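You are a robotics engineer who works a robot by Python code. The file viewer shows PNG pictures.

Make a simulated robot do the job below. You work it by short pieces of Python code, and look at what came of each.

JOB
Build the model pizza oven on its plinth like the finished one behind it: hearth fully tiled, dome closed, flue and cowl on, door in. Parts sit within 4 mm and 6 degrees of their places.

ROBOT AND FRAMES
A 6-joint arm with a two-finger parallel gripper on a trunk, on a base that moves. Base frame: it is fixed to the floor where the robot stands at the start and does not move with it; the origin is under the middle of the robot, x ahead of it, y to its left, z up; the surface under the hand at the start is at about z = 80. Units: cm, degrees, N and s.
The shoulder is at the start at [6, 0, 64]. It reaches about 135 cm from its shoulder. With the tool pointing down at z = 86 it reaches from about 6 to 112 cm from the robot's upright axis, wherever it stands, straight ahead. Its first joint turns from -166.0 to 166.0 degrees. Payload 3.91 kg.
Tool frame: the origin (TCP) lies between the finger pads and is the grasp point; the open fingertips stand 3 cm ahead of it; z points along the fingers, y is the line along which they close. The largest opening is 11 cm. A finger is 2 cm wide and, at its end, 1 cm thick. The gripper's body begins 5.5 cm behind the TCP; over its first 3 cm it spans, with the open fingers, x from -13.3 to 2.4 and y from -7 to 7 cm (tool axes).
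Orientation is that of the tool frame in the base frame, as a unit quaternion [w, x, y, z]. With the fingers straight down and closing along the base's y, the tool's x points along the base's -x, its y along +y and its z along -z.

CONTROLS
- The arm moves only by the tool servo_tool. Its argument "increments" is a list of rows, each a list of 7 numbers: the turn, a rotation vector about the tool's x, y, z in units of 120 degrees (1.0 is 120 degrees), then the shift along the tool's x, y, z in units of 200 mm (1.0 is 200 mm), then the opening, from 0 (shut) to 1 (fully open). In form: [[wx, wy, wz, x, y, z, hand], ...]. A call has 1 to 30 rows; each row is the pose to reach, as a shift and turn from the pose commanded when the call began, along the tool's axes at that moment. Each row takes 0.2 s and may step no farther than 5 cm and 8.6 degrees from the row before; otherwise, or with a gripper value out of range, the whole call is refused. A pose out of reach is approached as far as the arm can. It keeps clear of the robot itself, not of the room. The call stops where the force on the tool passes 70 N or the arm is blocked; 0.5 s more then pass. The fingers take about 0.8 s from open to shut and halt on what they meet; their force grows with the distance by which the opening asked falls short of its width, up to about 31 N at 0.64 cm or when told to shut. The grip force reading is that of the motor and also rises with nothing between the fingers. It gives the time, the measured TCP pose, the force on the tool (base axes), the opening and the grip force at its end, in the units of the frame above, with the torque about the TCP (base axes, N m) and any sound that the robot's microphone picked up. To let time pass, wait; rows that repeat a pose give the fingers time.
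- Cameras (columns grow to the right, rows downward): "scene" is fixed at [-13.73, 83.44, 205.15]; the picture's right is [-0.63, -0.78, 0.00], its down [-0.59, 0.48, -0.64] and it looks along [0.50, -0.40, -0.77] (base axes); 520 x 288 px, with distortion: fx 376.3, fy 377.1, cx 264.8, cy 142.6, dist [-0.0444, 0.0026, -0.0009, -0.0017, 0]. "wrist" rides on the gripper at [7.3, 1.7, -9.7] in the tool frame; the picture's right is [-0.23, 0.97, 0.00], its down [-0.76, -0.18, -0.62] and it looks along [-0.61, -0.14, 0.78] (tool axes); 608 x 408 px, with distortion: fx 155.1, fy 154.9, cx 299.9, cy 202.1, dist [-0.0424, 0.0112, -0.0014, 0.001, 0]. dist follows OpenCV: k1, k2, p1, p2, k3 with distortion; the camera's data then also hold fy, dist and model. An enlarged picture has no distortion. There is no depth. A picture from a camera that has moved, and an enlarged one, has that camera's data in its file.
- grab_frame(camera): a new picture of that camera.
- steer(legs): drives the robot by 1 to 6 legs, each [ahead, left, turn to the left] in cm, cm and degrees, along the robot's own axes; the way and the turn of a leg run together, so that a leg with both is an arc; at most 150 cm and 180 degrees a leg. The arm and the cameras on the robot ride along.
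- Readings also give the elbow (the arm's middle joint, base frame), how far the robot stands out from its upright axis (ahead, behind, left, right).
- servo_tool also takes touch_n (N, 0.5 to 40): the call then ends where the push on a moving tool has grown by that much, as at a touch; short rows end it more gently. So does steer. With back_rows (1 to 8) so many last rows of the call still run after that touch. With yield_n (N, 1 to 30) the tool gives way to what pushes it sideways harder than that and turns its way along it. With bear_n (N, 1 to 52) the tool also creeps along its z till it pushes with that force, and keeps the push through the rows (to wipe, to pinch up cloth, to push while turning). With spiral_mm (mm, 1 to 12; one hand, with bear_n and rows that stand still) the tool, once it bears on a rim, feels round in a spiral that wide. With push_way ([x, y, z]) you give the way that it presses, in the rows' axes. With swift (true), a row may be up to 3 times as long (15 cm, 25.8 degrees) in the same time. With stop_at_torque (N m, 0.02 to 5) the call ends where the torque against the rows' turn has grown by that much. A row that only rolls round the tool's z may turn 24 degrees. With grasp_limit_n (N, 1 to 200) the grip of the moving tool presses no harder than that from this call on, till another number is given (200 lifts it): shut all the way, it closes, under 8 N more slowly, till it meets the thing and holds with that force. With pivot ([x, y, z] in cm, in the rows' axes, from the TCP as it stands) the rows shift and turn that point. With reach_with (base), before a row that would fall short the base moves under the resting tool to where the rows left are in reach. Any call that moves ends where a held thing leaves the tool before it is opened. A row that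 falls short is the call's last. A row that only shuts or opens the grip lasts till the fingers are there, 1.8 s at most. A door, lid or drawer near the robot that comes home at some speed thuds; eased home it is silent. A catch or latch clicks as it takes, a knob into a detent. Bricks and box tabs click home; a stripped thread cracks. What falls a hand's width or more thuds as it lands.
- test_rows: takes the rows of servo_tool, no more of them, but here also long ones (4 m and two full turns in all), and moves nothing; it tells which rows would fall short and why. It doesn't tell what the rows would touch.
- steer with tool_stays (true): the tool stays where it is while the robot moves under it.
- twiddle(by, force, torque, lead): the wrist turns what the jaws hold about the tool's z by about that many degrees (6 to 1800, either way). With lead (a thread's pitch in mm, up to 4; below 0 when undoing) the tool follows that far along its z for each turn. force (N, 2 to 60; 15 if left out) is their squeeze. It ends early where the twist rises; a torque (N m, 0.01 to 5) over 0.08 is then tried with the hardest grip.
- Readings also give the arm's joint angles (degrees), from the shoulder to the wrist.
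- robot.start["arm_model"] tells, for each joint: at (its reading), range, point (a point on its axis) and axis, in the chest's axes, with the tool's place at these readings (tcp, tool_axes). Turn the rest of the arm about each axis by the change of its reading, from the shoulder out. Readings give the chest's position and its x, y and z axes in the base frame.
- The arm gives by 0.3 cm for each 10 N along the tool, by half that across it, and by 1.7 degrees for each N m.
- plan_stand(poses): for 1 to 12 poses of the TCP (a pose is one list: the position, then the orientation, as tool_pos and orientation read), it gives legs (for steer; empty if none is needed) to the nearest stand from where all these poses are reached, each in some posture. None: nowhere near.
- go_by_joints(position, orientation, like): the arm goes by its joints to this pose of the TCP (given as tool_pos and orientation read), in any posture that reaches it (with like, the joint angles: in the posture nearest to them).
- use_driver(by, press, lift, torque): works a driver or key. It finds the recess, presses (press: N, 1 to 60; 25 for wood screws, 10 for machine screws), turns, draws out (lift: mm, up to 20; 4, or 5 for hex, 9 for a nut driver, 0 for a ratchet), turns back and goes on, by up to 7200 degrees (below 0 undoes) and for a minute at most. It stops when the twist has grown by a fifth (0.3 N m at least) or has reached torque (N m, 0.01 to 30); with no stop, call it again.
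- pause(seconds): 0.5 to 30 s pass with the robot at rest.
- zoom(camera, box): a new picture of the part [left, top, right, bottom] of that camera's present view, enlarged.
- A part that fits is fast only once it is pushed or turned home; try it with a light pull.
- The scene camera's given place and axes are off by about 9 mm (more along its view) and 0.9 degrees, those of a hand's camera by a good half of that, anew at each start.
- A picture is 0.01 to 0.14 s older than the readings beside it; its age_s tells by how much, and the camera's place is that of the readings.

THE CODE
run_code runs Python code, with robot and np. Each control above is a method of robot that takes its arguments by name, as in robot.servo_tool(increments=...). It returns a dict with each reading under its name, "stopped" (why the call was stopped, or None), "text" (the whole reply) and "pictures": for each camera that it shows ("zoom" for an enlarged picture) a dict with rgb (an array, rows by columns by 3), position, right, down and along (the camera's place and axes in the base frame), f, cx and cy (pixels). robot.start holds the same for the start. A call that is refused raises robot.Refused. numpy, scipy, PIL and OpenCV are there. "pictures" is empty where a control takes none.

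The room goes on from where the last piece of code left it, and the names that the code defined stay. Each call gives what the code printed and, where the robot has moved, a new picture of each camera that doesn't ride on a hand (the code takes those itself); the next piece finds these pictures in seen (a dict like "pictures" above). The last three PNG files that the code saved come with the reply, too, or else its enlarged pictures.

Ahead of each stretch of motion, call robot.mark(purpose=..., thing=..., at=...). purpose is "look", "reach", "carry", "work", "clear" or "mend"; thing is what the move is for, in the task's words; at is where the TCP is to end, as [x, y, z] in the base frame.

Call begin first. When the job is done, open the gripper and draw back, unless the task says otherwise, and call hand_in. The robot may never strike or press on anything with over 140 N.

Request:
begin()

```text
The code runs in /workdir/runs/start0.
clock: 0.0
tool_pos: [41.96, 42.01, 104.52]
orientation: [-0.001, 0.0, 1.0, 0.0]
force: [-0.3, 0.1, -0.6]
torque: [0.01, 0.04, -0.05]
width: 10.99
gripper_force: 0.2
joint angles: [-49.5, -4.3, 0.0, 97.1, 0.0, 87.1, 49.5]
elbow: [6.12, 0.03, 123.49]
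robot x, y, heading: [0.21, -0.04, -0.1]
stands out: [55.5, 30.5, 49.0, 30.5]
chest position: [6.2, 0.04, 63.89]
chest axes: [[1.0, 0.0, -0.0021], [0.0, 1.0, -0.0013], [0.0021, 0.0013, 1.0]]
at 0 s; pictures: scene
```

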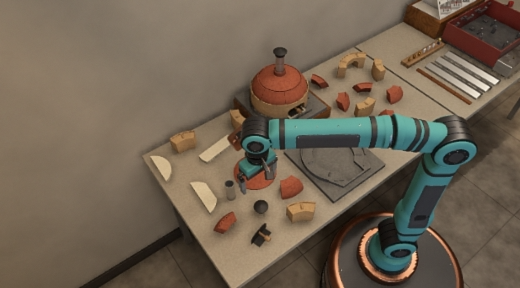

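```python
import numpy as np, cv2
from PIL import Image
print(robot.start.keys())
print(robot.start['arm_model'])
def save(p,name,scale=1):
    im=Image.fromarray(p['rgb'])
    if scale!=1: im=im.resize((int(im.width*scale),int(im.height*scale)),Image.LANCZOS)
    im.save(name)
r=robot.zoom(camera='scene',box=[140,30,420,270])
z=r['pictures']['zoom']; print({k:v for k,v in z.items() if k!='rgb'}, z['rgb'].shape)
save(z,'z0.png')
w=robot.grab_frame(camera='wrist')['pictures']['wrist']
print({k:v for k,v in w.items() if k!='rgb'})
save(w,'w0.png',2)
```

```text
dict_keys(['stopped', 'text', 'clock', 'tool_pos', 'orientation', 'force', 'torque', 'width', 'gripper_force', 'joint angles', 'elbow', 'robot x, y, heading', 'stands out', 'chest position', 'chest axes', 'pictures', 'arm_model'])
{'at': [-49.49, -4.28, 0.0, 97.13, -0.04, 87.1, 49.48], 'range': [[-164.0, 164.0], [-84.0, 118.0], [0.0, 0.0], [2.0, 147.0], [-164.0, 164.0], [-115.0, 115.0], [-172.0, 172.0]], 'point': [[-0.1, -0.06, -14.94], [-0.13, -0.08, 0.06], [-1.03, -1.12, 17.8], [-0.14, -0.02, 59.52], [11.37, 13.44, 63.31], [35.51, 41.7, 61.55], [35.53, 41.71, 54.55]], 'axis': [[0.0021, 0.0013, -1.0], [-0.7603, 0.6496, -0.0007], [0.0, 0.0, 0.0], [-0.7603, 0.6496, -0.0007], [0.6489, 0.7594, -0.0473], [-0.7603, 0.6496, -0.0014], [0.0032, 0.0016, -1.0]], 'slides': [False, False, False, False, False, False, False], 'tcp': [35.58, 41.73, 41.05], 'tool_axes': [[-1.0, -0.0002, -0.0032], [-0.0002, 1.0, 0.0016], [0.0032, 0.0016, -1.0]]}
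{'position': array([-13.73,  83.44, 205.15]), 'right': array([-0.629 , -0.7774,  0.    ]), 'down': array([-0.5949,  0.4814, -0.6437]), 'along': array([ 0.5004, -0.4049, -0.7652]), 'f': 447.7, 'cx': 241.0, 'cy': 135.1, 'age_s': 0.059} (289, 520, 3)
{'position': array([ 34.78,  43.91, 114.42]), 'right': array([ 0.2262,  0.9741, -0.0025]), 'down': array([ 0.7638, -0.1758,  0.6211]), 'along': array([ 0.6045, -0.1424, -0.7838]), 'f': 155.1, 'cx': 299.9, 'cy': 202.1, 'fy': 154.9, 'dist': array([-0.0424,  0.0112, -0.0014,  0.001 ,  0.    ]), 'model': 'radial', 'age_s': 0.04}
at 0 s; pictures: z0.png, w0.png
```

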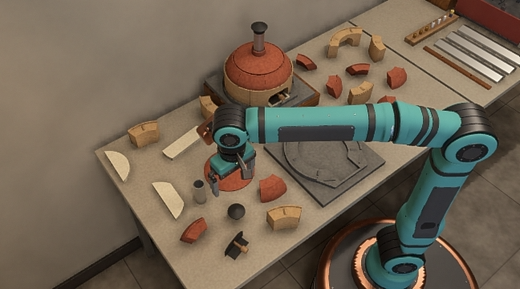

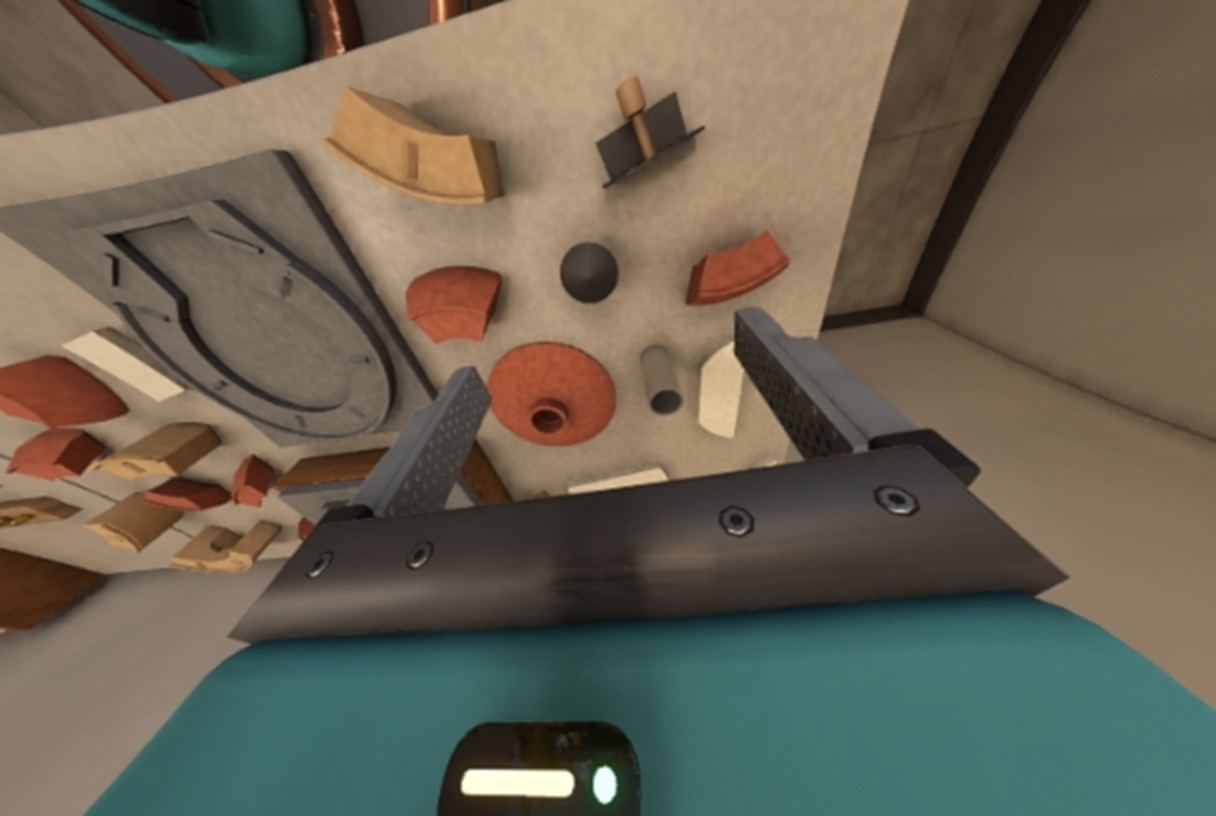

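```python
def zoom(cam,box):
    return robot.zoom(camera=cam,box=[float(b) for b in box])['pictures']['zoom']
z=zoom('scene',[235,40,325,125])
print({k:v for k,v in z.items() if k!='rgb'}, z['rgb'].shape)
save(z,'z1.png',2)
z=zoom('scene',[280,140,390,205])
print({k:v for k,v in z.items() if k!='rgb'}, z['rgb'].shape)
save(z,'z2.png',2)
z=zoom('wrist',[0,50,250,240])
print({k:v for k,v in z.items() if k!='rgb'}, z['rgb'].shape)
save(z,'z3.png',2)
```

```text
{'position': array([-13.73,  83.44, 205.15]), 'right': array([-0.629 , -0.7774,  0.    ]), 'down': array([-0.5949,  0.4814, -0.6437]), 'along': array([ 0.5004, -0.4049, -0.7652]), 'f': 1275.6, 'cx': 207.8, 'cy': 348.3, 'age_s': 0.059} (289, 520, 3)
{'position': array([-13.73,  83.44, 205.15]), 'right': array([-0.629 , -0.7774,  0.    ]), 'down': array([-0.5949,  0.4814, -0.6437]), 'along': array([ 0.5004, -0.4049, -0.7652]), 'f': 1663.0, 'cx': -52.7, 'cy': 11.5, 'age_s': 0.059} (289, 520, 3)
{'position': array([ 34.78,  43.91, 114.42]), 'right': array([ 0.2262,  0.9741, -0.0025]), 'down': array([ 0.7638, -0.1758,  0.6211]), 'along': array([ 0.6045, -0.1424, -0.7838]), 'f': 321.8, 'cx': 668.6, 'cy': 326.8, 'age_s': 0.04} (410, 608, 3)
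at 0 s; pictures: z1.png, z2.png, z3.png
```

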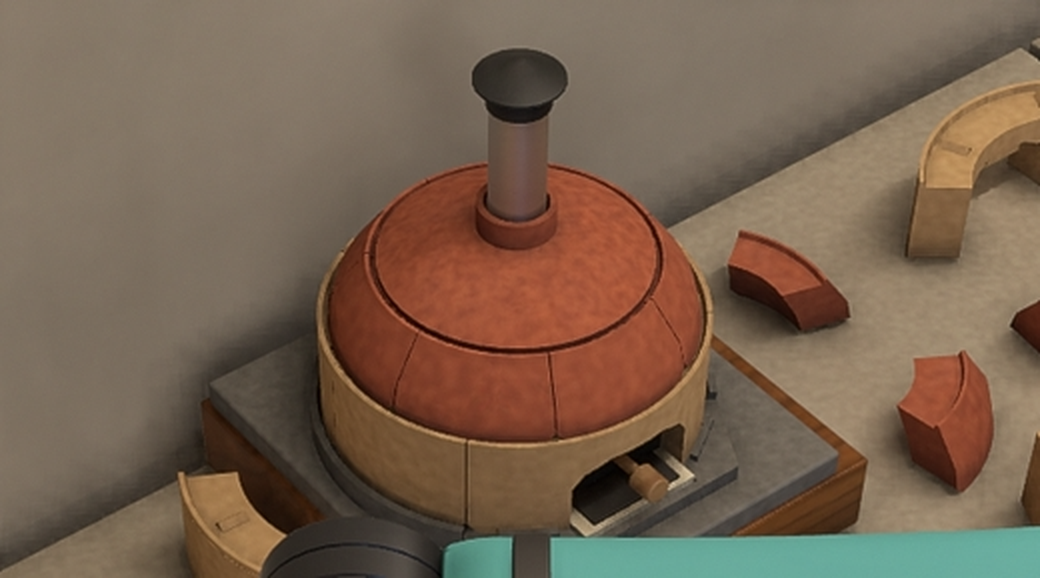

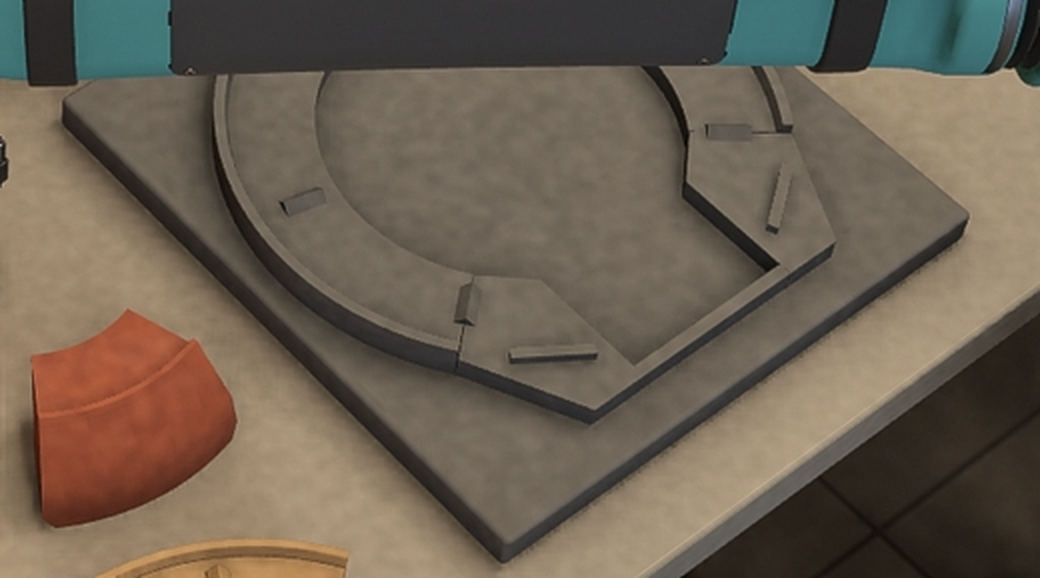

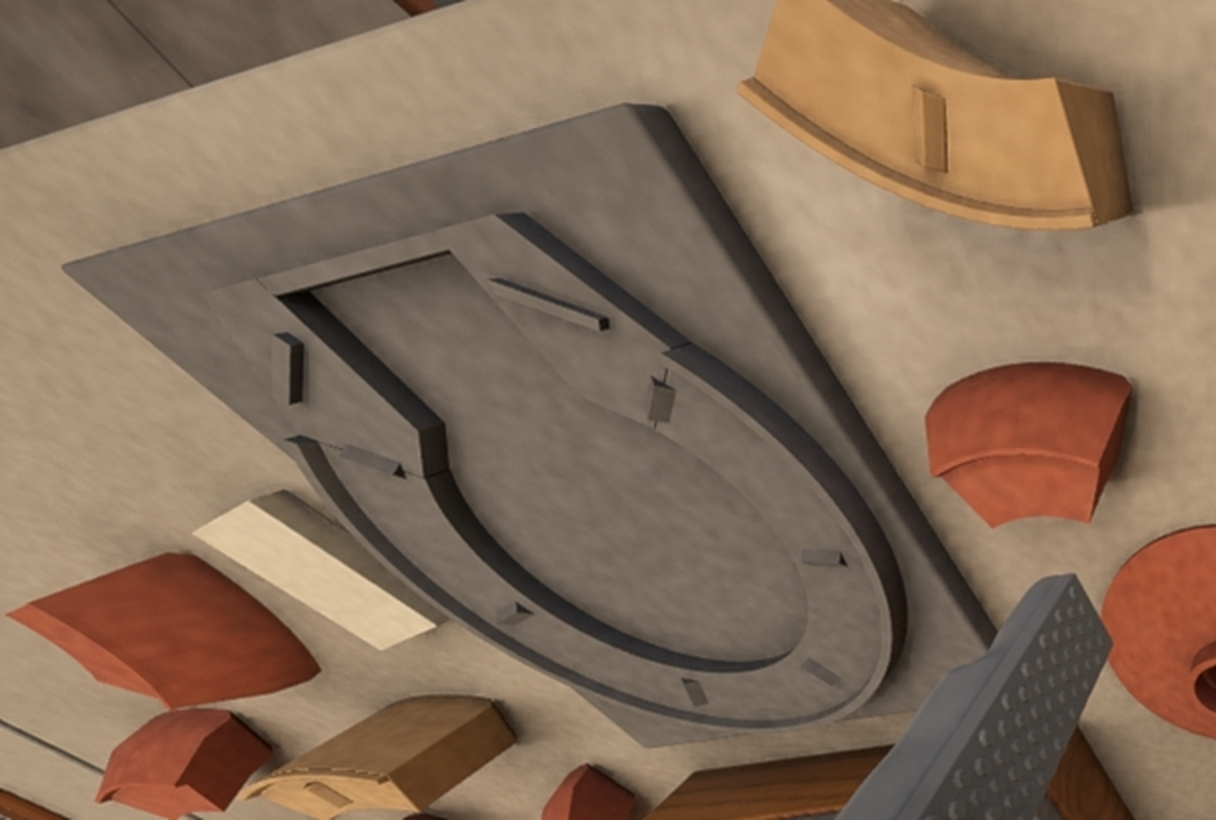

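```python
import time
def mosaic(cam,box,S=5,tile=None):
    # box in raw picture px ; returns pinhole picture dict with f=S*f0
    if cam=='scene': f0,W,H=376.3,520,288
    else: f0,W,H=155.1,608,408
    l,t,r,b=box
    tw,th=W/S*0.93,H/S*0.93
    nx=max(1,int(np.ceil((r-l)/(tw*0.9)))); ny=max(1,int(np.ceil((b-t)/(th*0.9))))
    zs=[]
    for i in range(nx):
        for j in range(ny):
            cx_=l+(i+.5)*(r-l)/nx; cy_=t+(j+.5)*(b-t)/ny
            bx=[max(0,cx_-tw/2),max(0,cy_-th/2),min(W,cx_+tw/2),min(H,cy_+th/2)]
            zs.append(zoom(cam,bx))
    F=f0*S
    ex=[]
    for z in zs:
        h,w=z['rgb'].shape[:2]
        ex.append([(-z['cx'])/z['f']*F,(-z['cy'])/z['f']*F,(w-1-z['cx'])/z['f']*F,(h-1-z['cy'])/z['f']*F])
    ex=np.array(ex); x0,y0=np.floor(ex[:,:2].min(0)); x1,y1=np.ceil(ex[:,2:].max(0))
    Wd,Hd=int(x1-x0),int(y1-y0)
    acc=np.zeros((Hd,Wd,3),np.float32); ws=np.zeros((Hd,Wd),np.float32)
    for z in zs:
        h,w=z['rgb'].shape[:2]; s=F/z['f']
        M=np.array([[s,0,-z['cx']*s-x0],[0,s,-z['cy']*s-y0]])
        wy=np.minimum(np.arange(h)+1,h-np.arange(h)); wx=np.minimum(np.arange(w)+1,w-np.arange(w))
        wt=np.minimum(np.minimum(wy[:,None],wx[None,:]),20).astype(np.float32)
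        wt=np.maximum(wt-1.5,0)**2
        wi=cv2.warpAffine(wt,M,(Wd,Hd))
        acc+=cv2.warpAffine(z['rgb'].astype(np.float32),M,(Wd,Hd),flags=cv2.INTER_CUBIC,borderMode=cv2.BORDER_REPLICATE)*wi[...,None]; ws+=wi
    rgb=np.clip(acc/np.maximum(ws,1e-6)[...,None],0,255).astype(np.uint8)
    z=zs[0]
    return dict(rgb=rgb,position=z['position'],right=z['right'],down=z['down'],along=z['along'],f=F,cx=-x0,cy=-y0)
t=time.time()
S0=mosaic('scene',[135,35,425,275],6)
print(time.time()-t,S0['rgb'].shape,S0['cx'],S0['cy'],S0['f'])
save(S0,'S0.png')
```

```text
13.680736780166626 (1488, 1817, 3) 813.0 668.0 2257.8
at 0 s; pictures: S0.png
```

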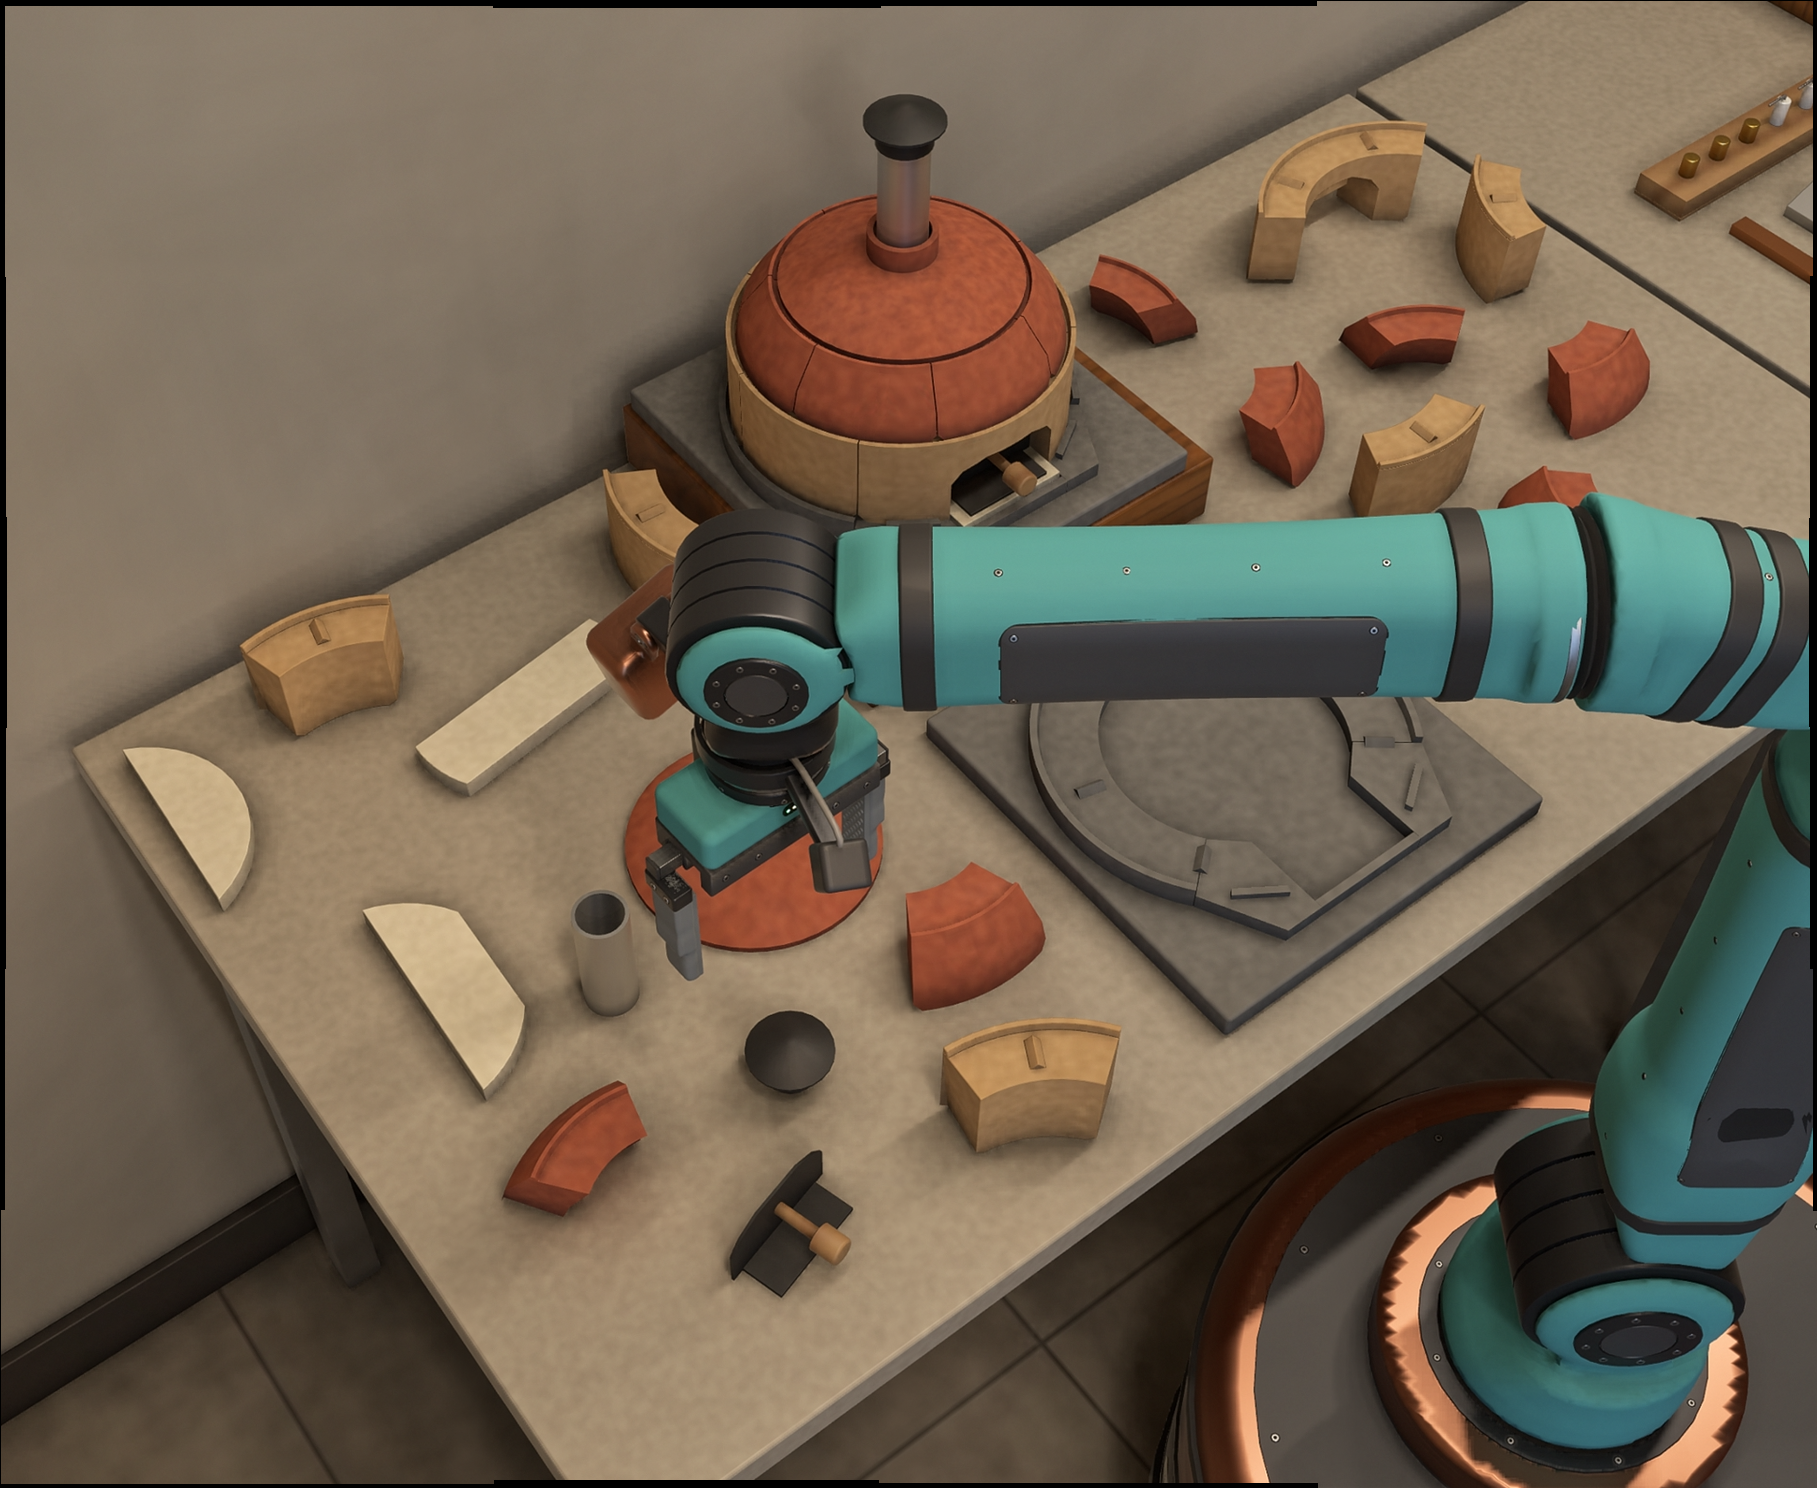

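```python
t=time.time()
def crop(p,box,name,scale=1,grid=None):
    l,t,r,b=[int(v) for v in box]
    im=Image.fromarray(p['rgb']).crop((l,t,r,b))
    if scale!=1: im=im.resize((int(im.width*scale),int(im.height*scale)),Image.BICUBIC)
    a=np.array(im)
    if grid:
        for x in range((l//grid+1)*grid,r,grid):
            X=int((x-l+.5)*scale); cv2.line(a,(X,0),(X,8),(255,255,0),1); cv2.putText(a,str(x),(X+2,20),0,0.4,(255,255,0),1)
        for y in range((t//grid+1)*grid,b,grid):
            Y=int((y-t+.5)*scale); cv2.line(a,(0,Y),(8,Y),(255,255,0),1); cv2.putText(a,str(y),(10,Y+4),0,0.4,(255,255,0),1)
    Image.fromarray(a).save(name)
W0=mosaic('wrist',[0,20,420,310],4)
print(time.time()-t,W0['rgb'].shape,W0['cx'],W0['cy'],W0['f'])
save(W0,'W0.png')
```

```text
10.801751375198364 (1305, 1848, 3) 1270.0 803.0 620.4
at 0 s; pictures: W0.png
```

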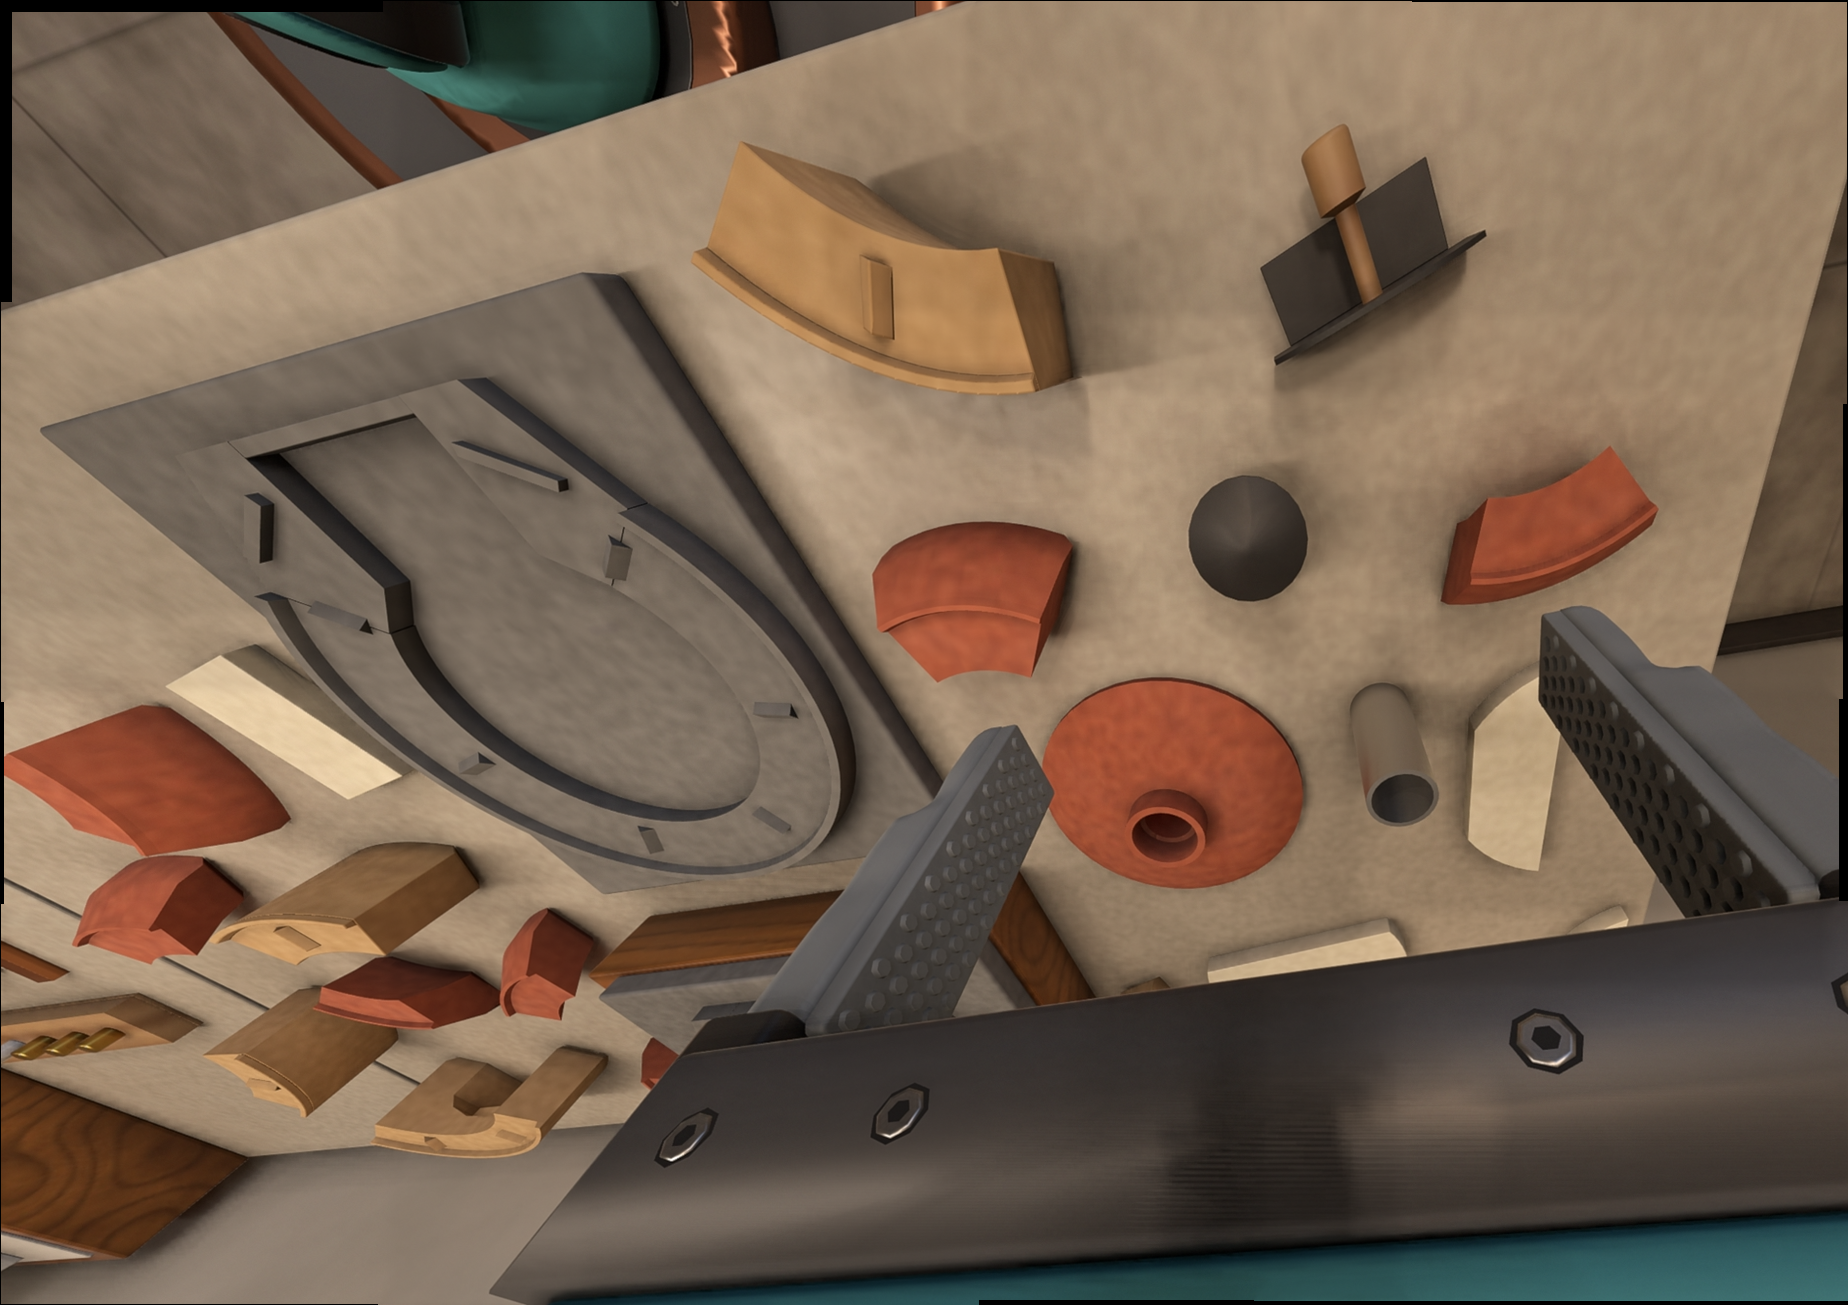

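```python
def ray(p,u,v):
    d=p['along']+p['right']*(u-p['cx'])/p['f']+p['down']*(v-p['cy'])/p['f']
    return np.array(p['position'],float),d/np.linalg.norm(d)
def hit(p,u,v,z):
    o,d=ray(p,u,v); return o+d*(z-o[2])/d[2]
def proj(p,X):
    X=np.asarray(X,float)-p['position']; Z=X@p['along']
    return np.stack([p['cx']+p['f']*(X@p['right'])/Z,p['cy']+p['f']*(X@p['down'])/Z],-1)
def tri(obs):
    A=np.zeros((3,3));b=np.zeros(3);rs=[]
    for p,u,v in obs:
        o,d=ray(p,u,v);M=np.eye(3)-np.outer(d,d);A+=M;b+=M@o;rs.append((o,M))
    X=np.linalg.solve(A,b)
    return X,[round(float(np.linalg.norm(M@(X-o))),2) for o,M in rs]
np.set_printoptions(precision=2,suppress=True,linewidth=160)
for n,s,w in [('base fr',(1541,799),(41,431)),('base fl',(1226,1019),(583,273)),('recess fl',(1315,900),(415,415)),('recess fr',(1413,832),(246,459)),('door foot',(781,1297),(1426,158)),('door foot2',(852,1210),(1261,268)),('flue top',(600,913),(1402,799)),('wall in',(977,1095),(998,249)),('wall in2',(1107,1084),(742,142))]:
    print(n,*tri([(S0,*s),(W0,*w)]))
def ortho(p,z,xr,yr,res=0.1):
    # image up = +x, left=+y
    xs=np.arange(xr[1],xr[0],-res); ys=np.arange(yr[1],yr[0],-res)
    X=np.stack(np.broadcast_arrays(xs[:,None],ys[None,:],z),-1)
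    uv=proj(p,X).astype(np.float32)
    a=cv2.remap(p['rgb'],uv[...,0],uv[...,1],cv2.INTER_CUBIC)
    step=10 if res>=0.06 else (2 if res>=0.02 else 1)
    for x in range(int(np.ceil(xr[0]/step))*step,int(xr[1])+1,step):
        Y=int(round((xr[1]-x)/res)); cv2.line(a,(0,Y),(12,Y),(255,255,0),1); cv2.putText(a,str(x),(12,Y+4),0,0.4,(255,255,0),1)
    for y in range(int(np.ceil(yr[0]/step))*step,int(yr[1])+1,step):
        Xp=int(round((yr[1]-y)/res)); cv2.line(a,(Xp,0),(Xp,12),(255,255,0),1); cv2.putText(a,str(y),(Xp+2,22),0,0.4,(255,255,0),1)
    return a
Image.fromarray(ortho(S0,80,(15,100),(-70,80),0.1)).save('o.png')
```

```text
base fr [ 26.4  -12.83  81.56] [0.43, 0.43]
base fl [27.58 16.92 82.19] [0.56, 0.56]
recess fl [30.    6.08 82.74] [0.45, 0.45]
recess fr [29.61 -3.05 82.84] [0.4, 0.4]
door foot [31.41 49.97 82.16] [0.53, 0.53]
door foot2 [33.03 43.35 82.01] [0.56, 0.56]
flue top [53.12 45.73 92.24] [0.1, 0.1]
wall in [31.25 35.4  88.68] [0.56, 0.56]
wall in2 [27.25 28.53 87.43] [0.63, 0.63]
at 0 s; pictures: o.png
```

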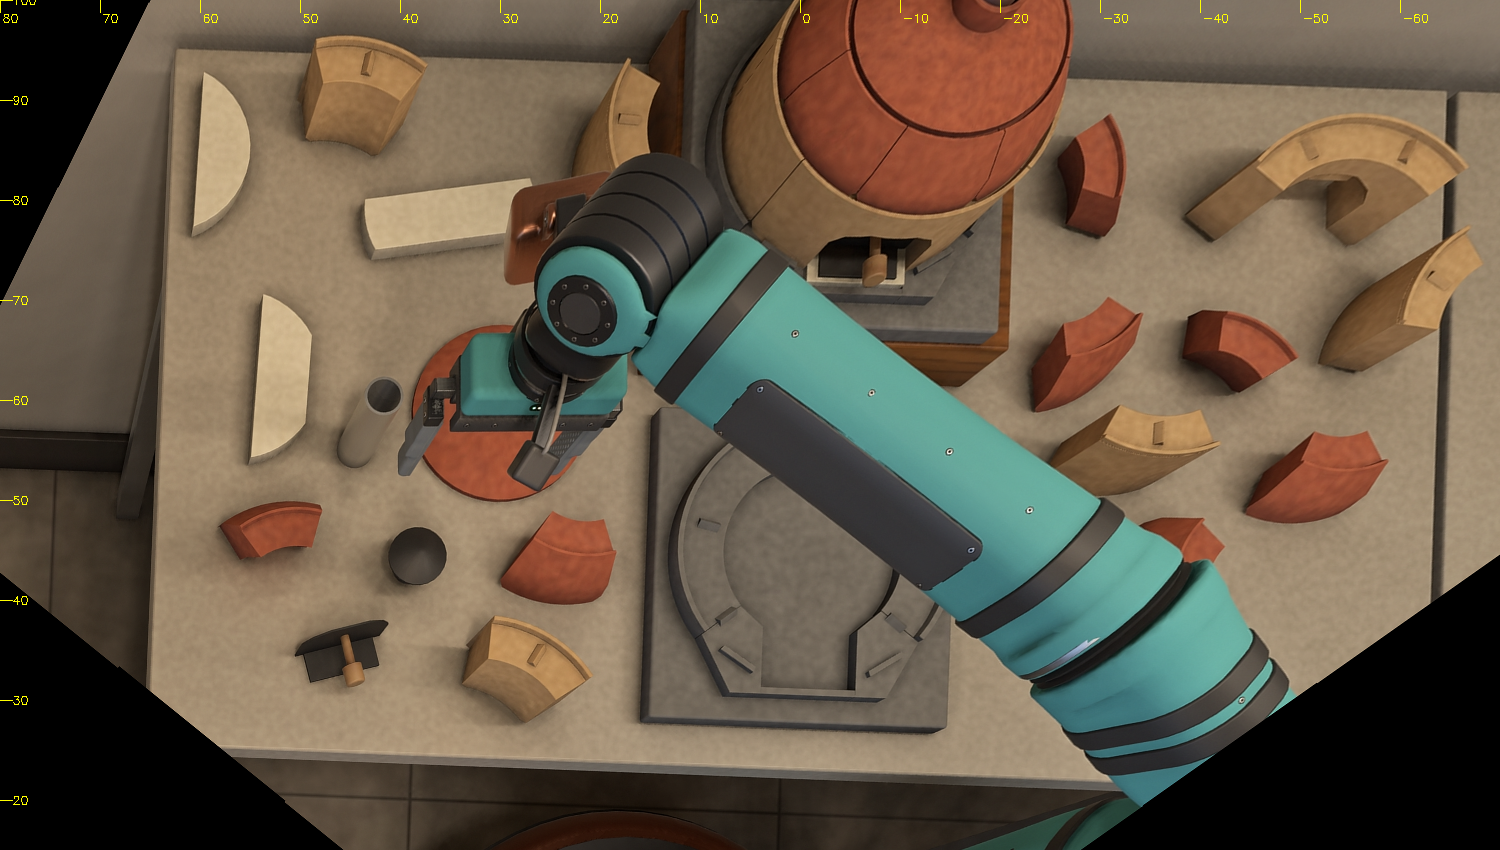

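```python
from scipy.spatial.transform import Rotation as Rot
def q2R(q): return Rot.from_quat([q[1],q[2],q[3],q[0]]).as_matrix()
st=robot.start
P0=np.array(st['tool_pos']); R0=q2R(st['orientation'])
print(repr(st['tool_pos']),st['orientation'], st['text'])
print(R0.T@(W0['position']-P0), R0.T@W0['right'],R0.T@W0['down'],R0.T@W0['along'])
pts=np.array([[sx,sy*y,3] for sy in(1,-1) for y in (5.5,6.5) for sx in(1,-1)])
Wf=mosaic('wrist',[205,140,420,235],6)
a=Wf['rgb'].copy()
for q in proj(Wf,P0+pts@R0.T): cv2.circle(a,(int(q[0]),int(q[1])),3,(0,255,0),-1)
Image.fromarray(a).save('a.png')
a=dict(S0); a['rgb']=S0['rgb'].copy()
for q in proj(S0,P0+pts@R0.T): cv2.circle(a['rgb'],(int(q[0]),int(q[1])),2,(0,255,0),-1)
crop(a,[560,540,960,1020],'b.png',2.5,50)
```

```text
[41.96, 42.01, 104.52] [-0.001, 0.0, 1.0, 0.0] clock: 0.0
tool_pos: [41.96, 42.01, 104.52]
orientation: [-0.001, 0.0, 1.0, 0.0]
force: [-0.3, 0.1, -0.6]
torque: [0.01, 0.04, -0.05]
width: 10.99
gripper_force: 0.2
joint angles: [-49.5, -4.3, 0.0, 97.1, 0.0, 87.1, 49.5]
elbow: [6.12, 0.03, 123.49]
robot x, y, heading: [0.21, -0.04, -0.1]
stands out: [55.5, 30.5, 49.0, 30.5]
chest position: [6.2, 0.04, 63.89]
chest axes: [[1.0, 0.0, -0.0021], [0.0, 1.0, -0.0013], [0.0021, 0.0013, 1.0]]
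[ 7.2   1.9  -9.89] [-0.23  0.97  0.  ] [-0.76 -0.18 -0.62] [-0.61 -0.14  0.78]
at 0 s; pictures: a.png, b.png
```

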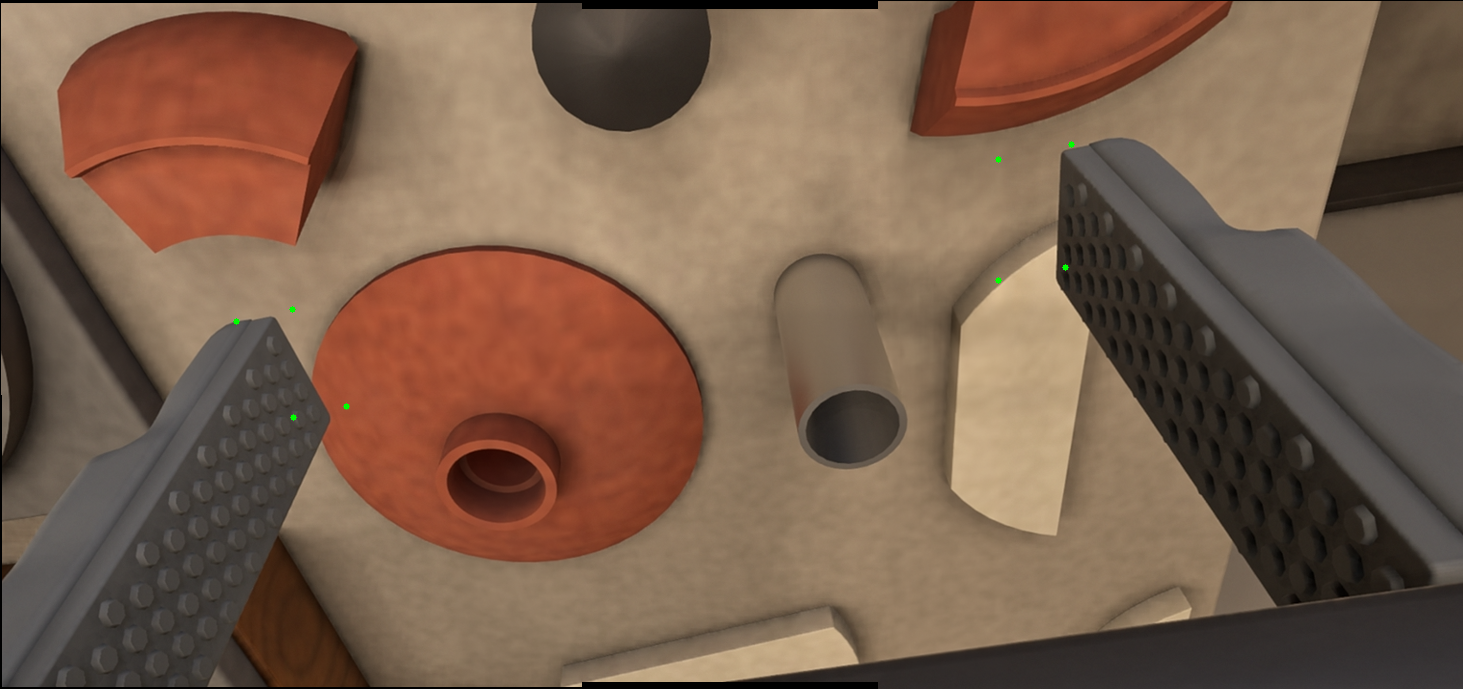

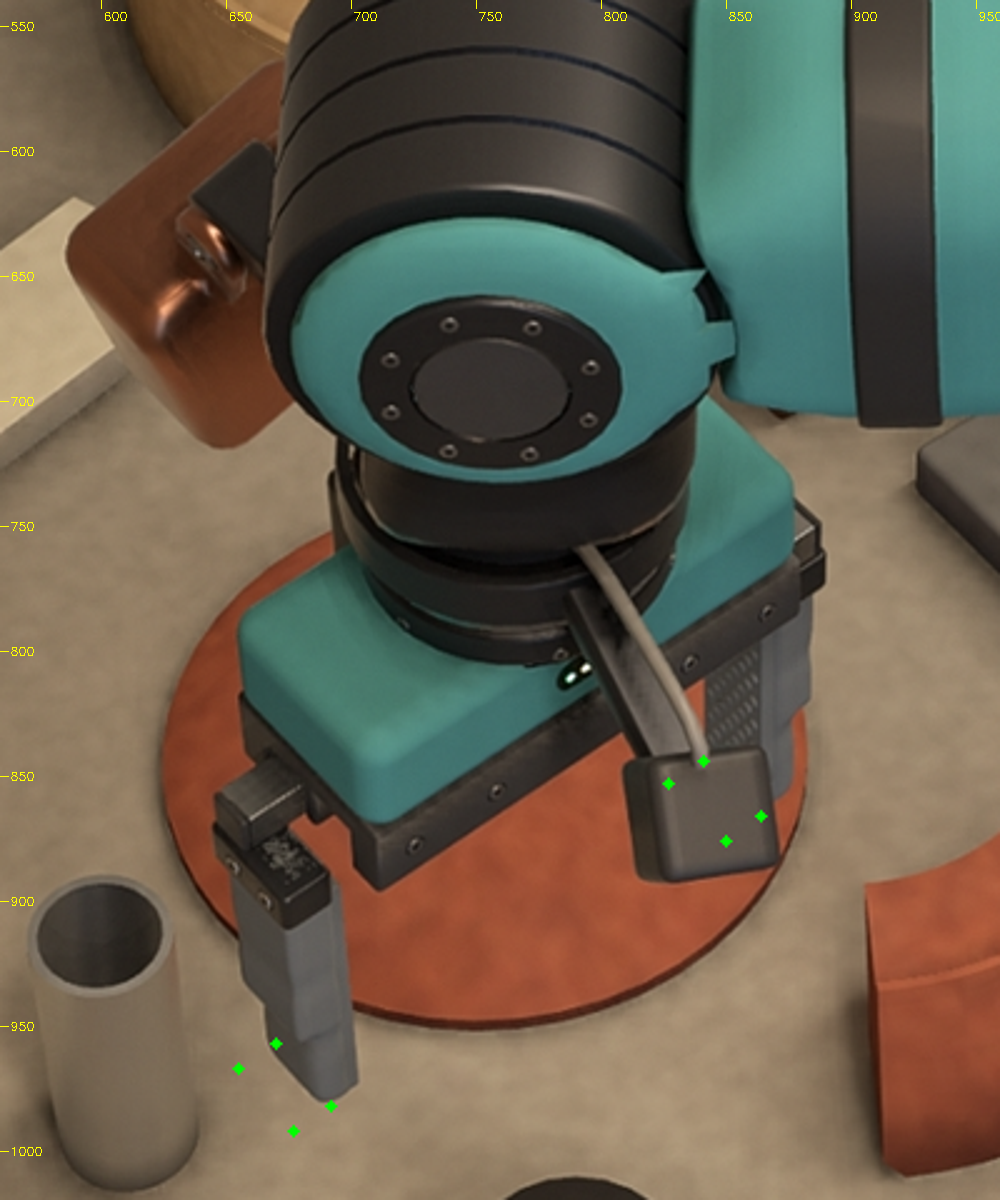

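```python
Image.fromarray(ortho(S0,81.8,(50,96),(24,66),0.04)).save('a.png')
Image.fromarray(ortho(W0,82.8,(24,62),(-28,18),0.04)).save('b.png')
crop(S0,[700,330,1240,560],'c.png',3,50)
```

```text
at 0 s; pictures: a.png, b.png, c.png
```

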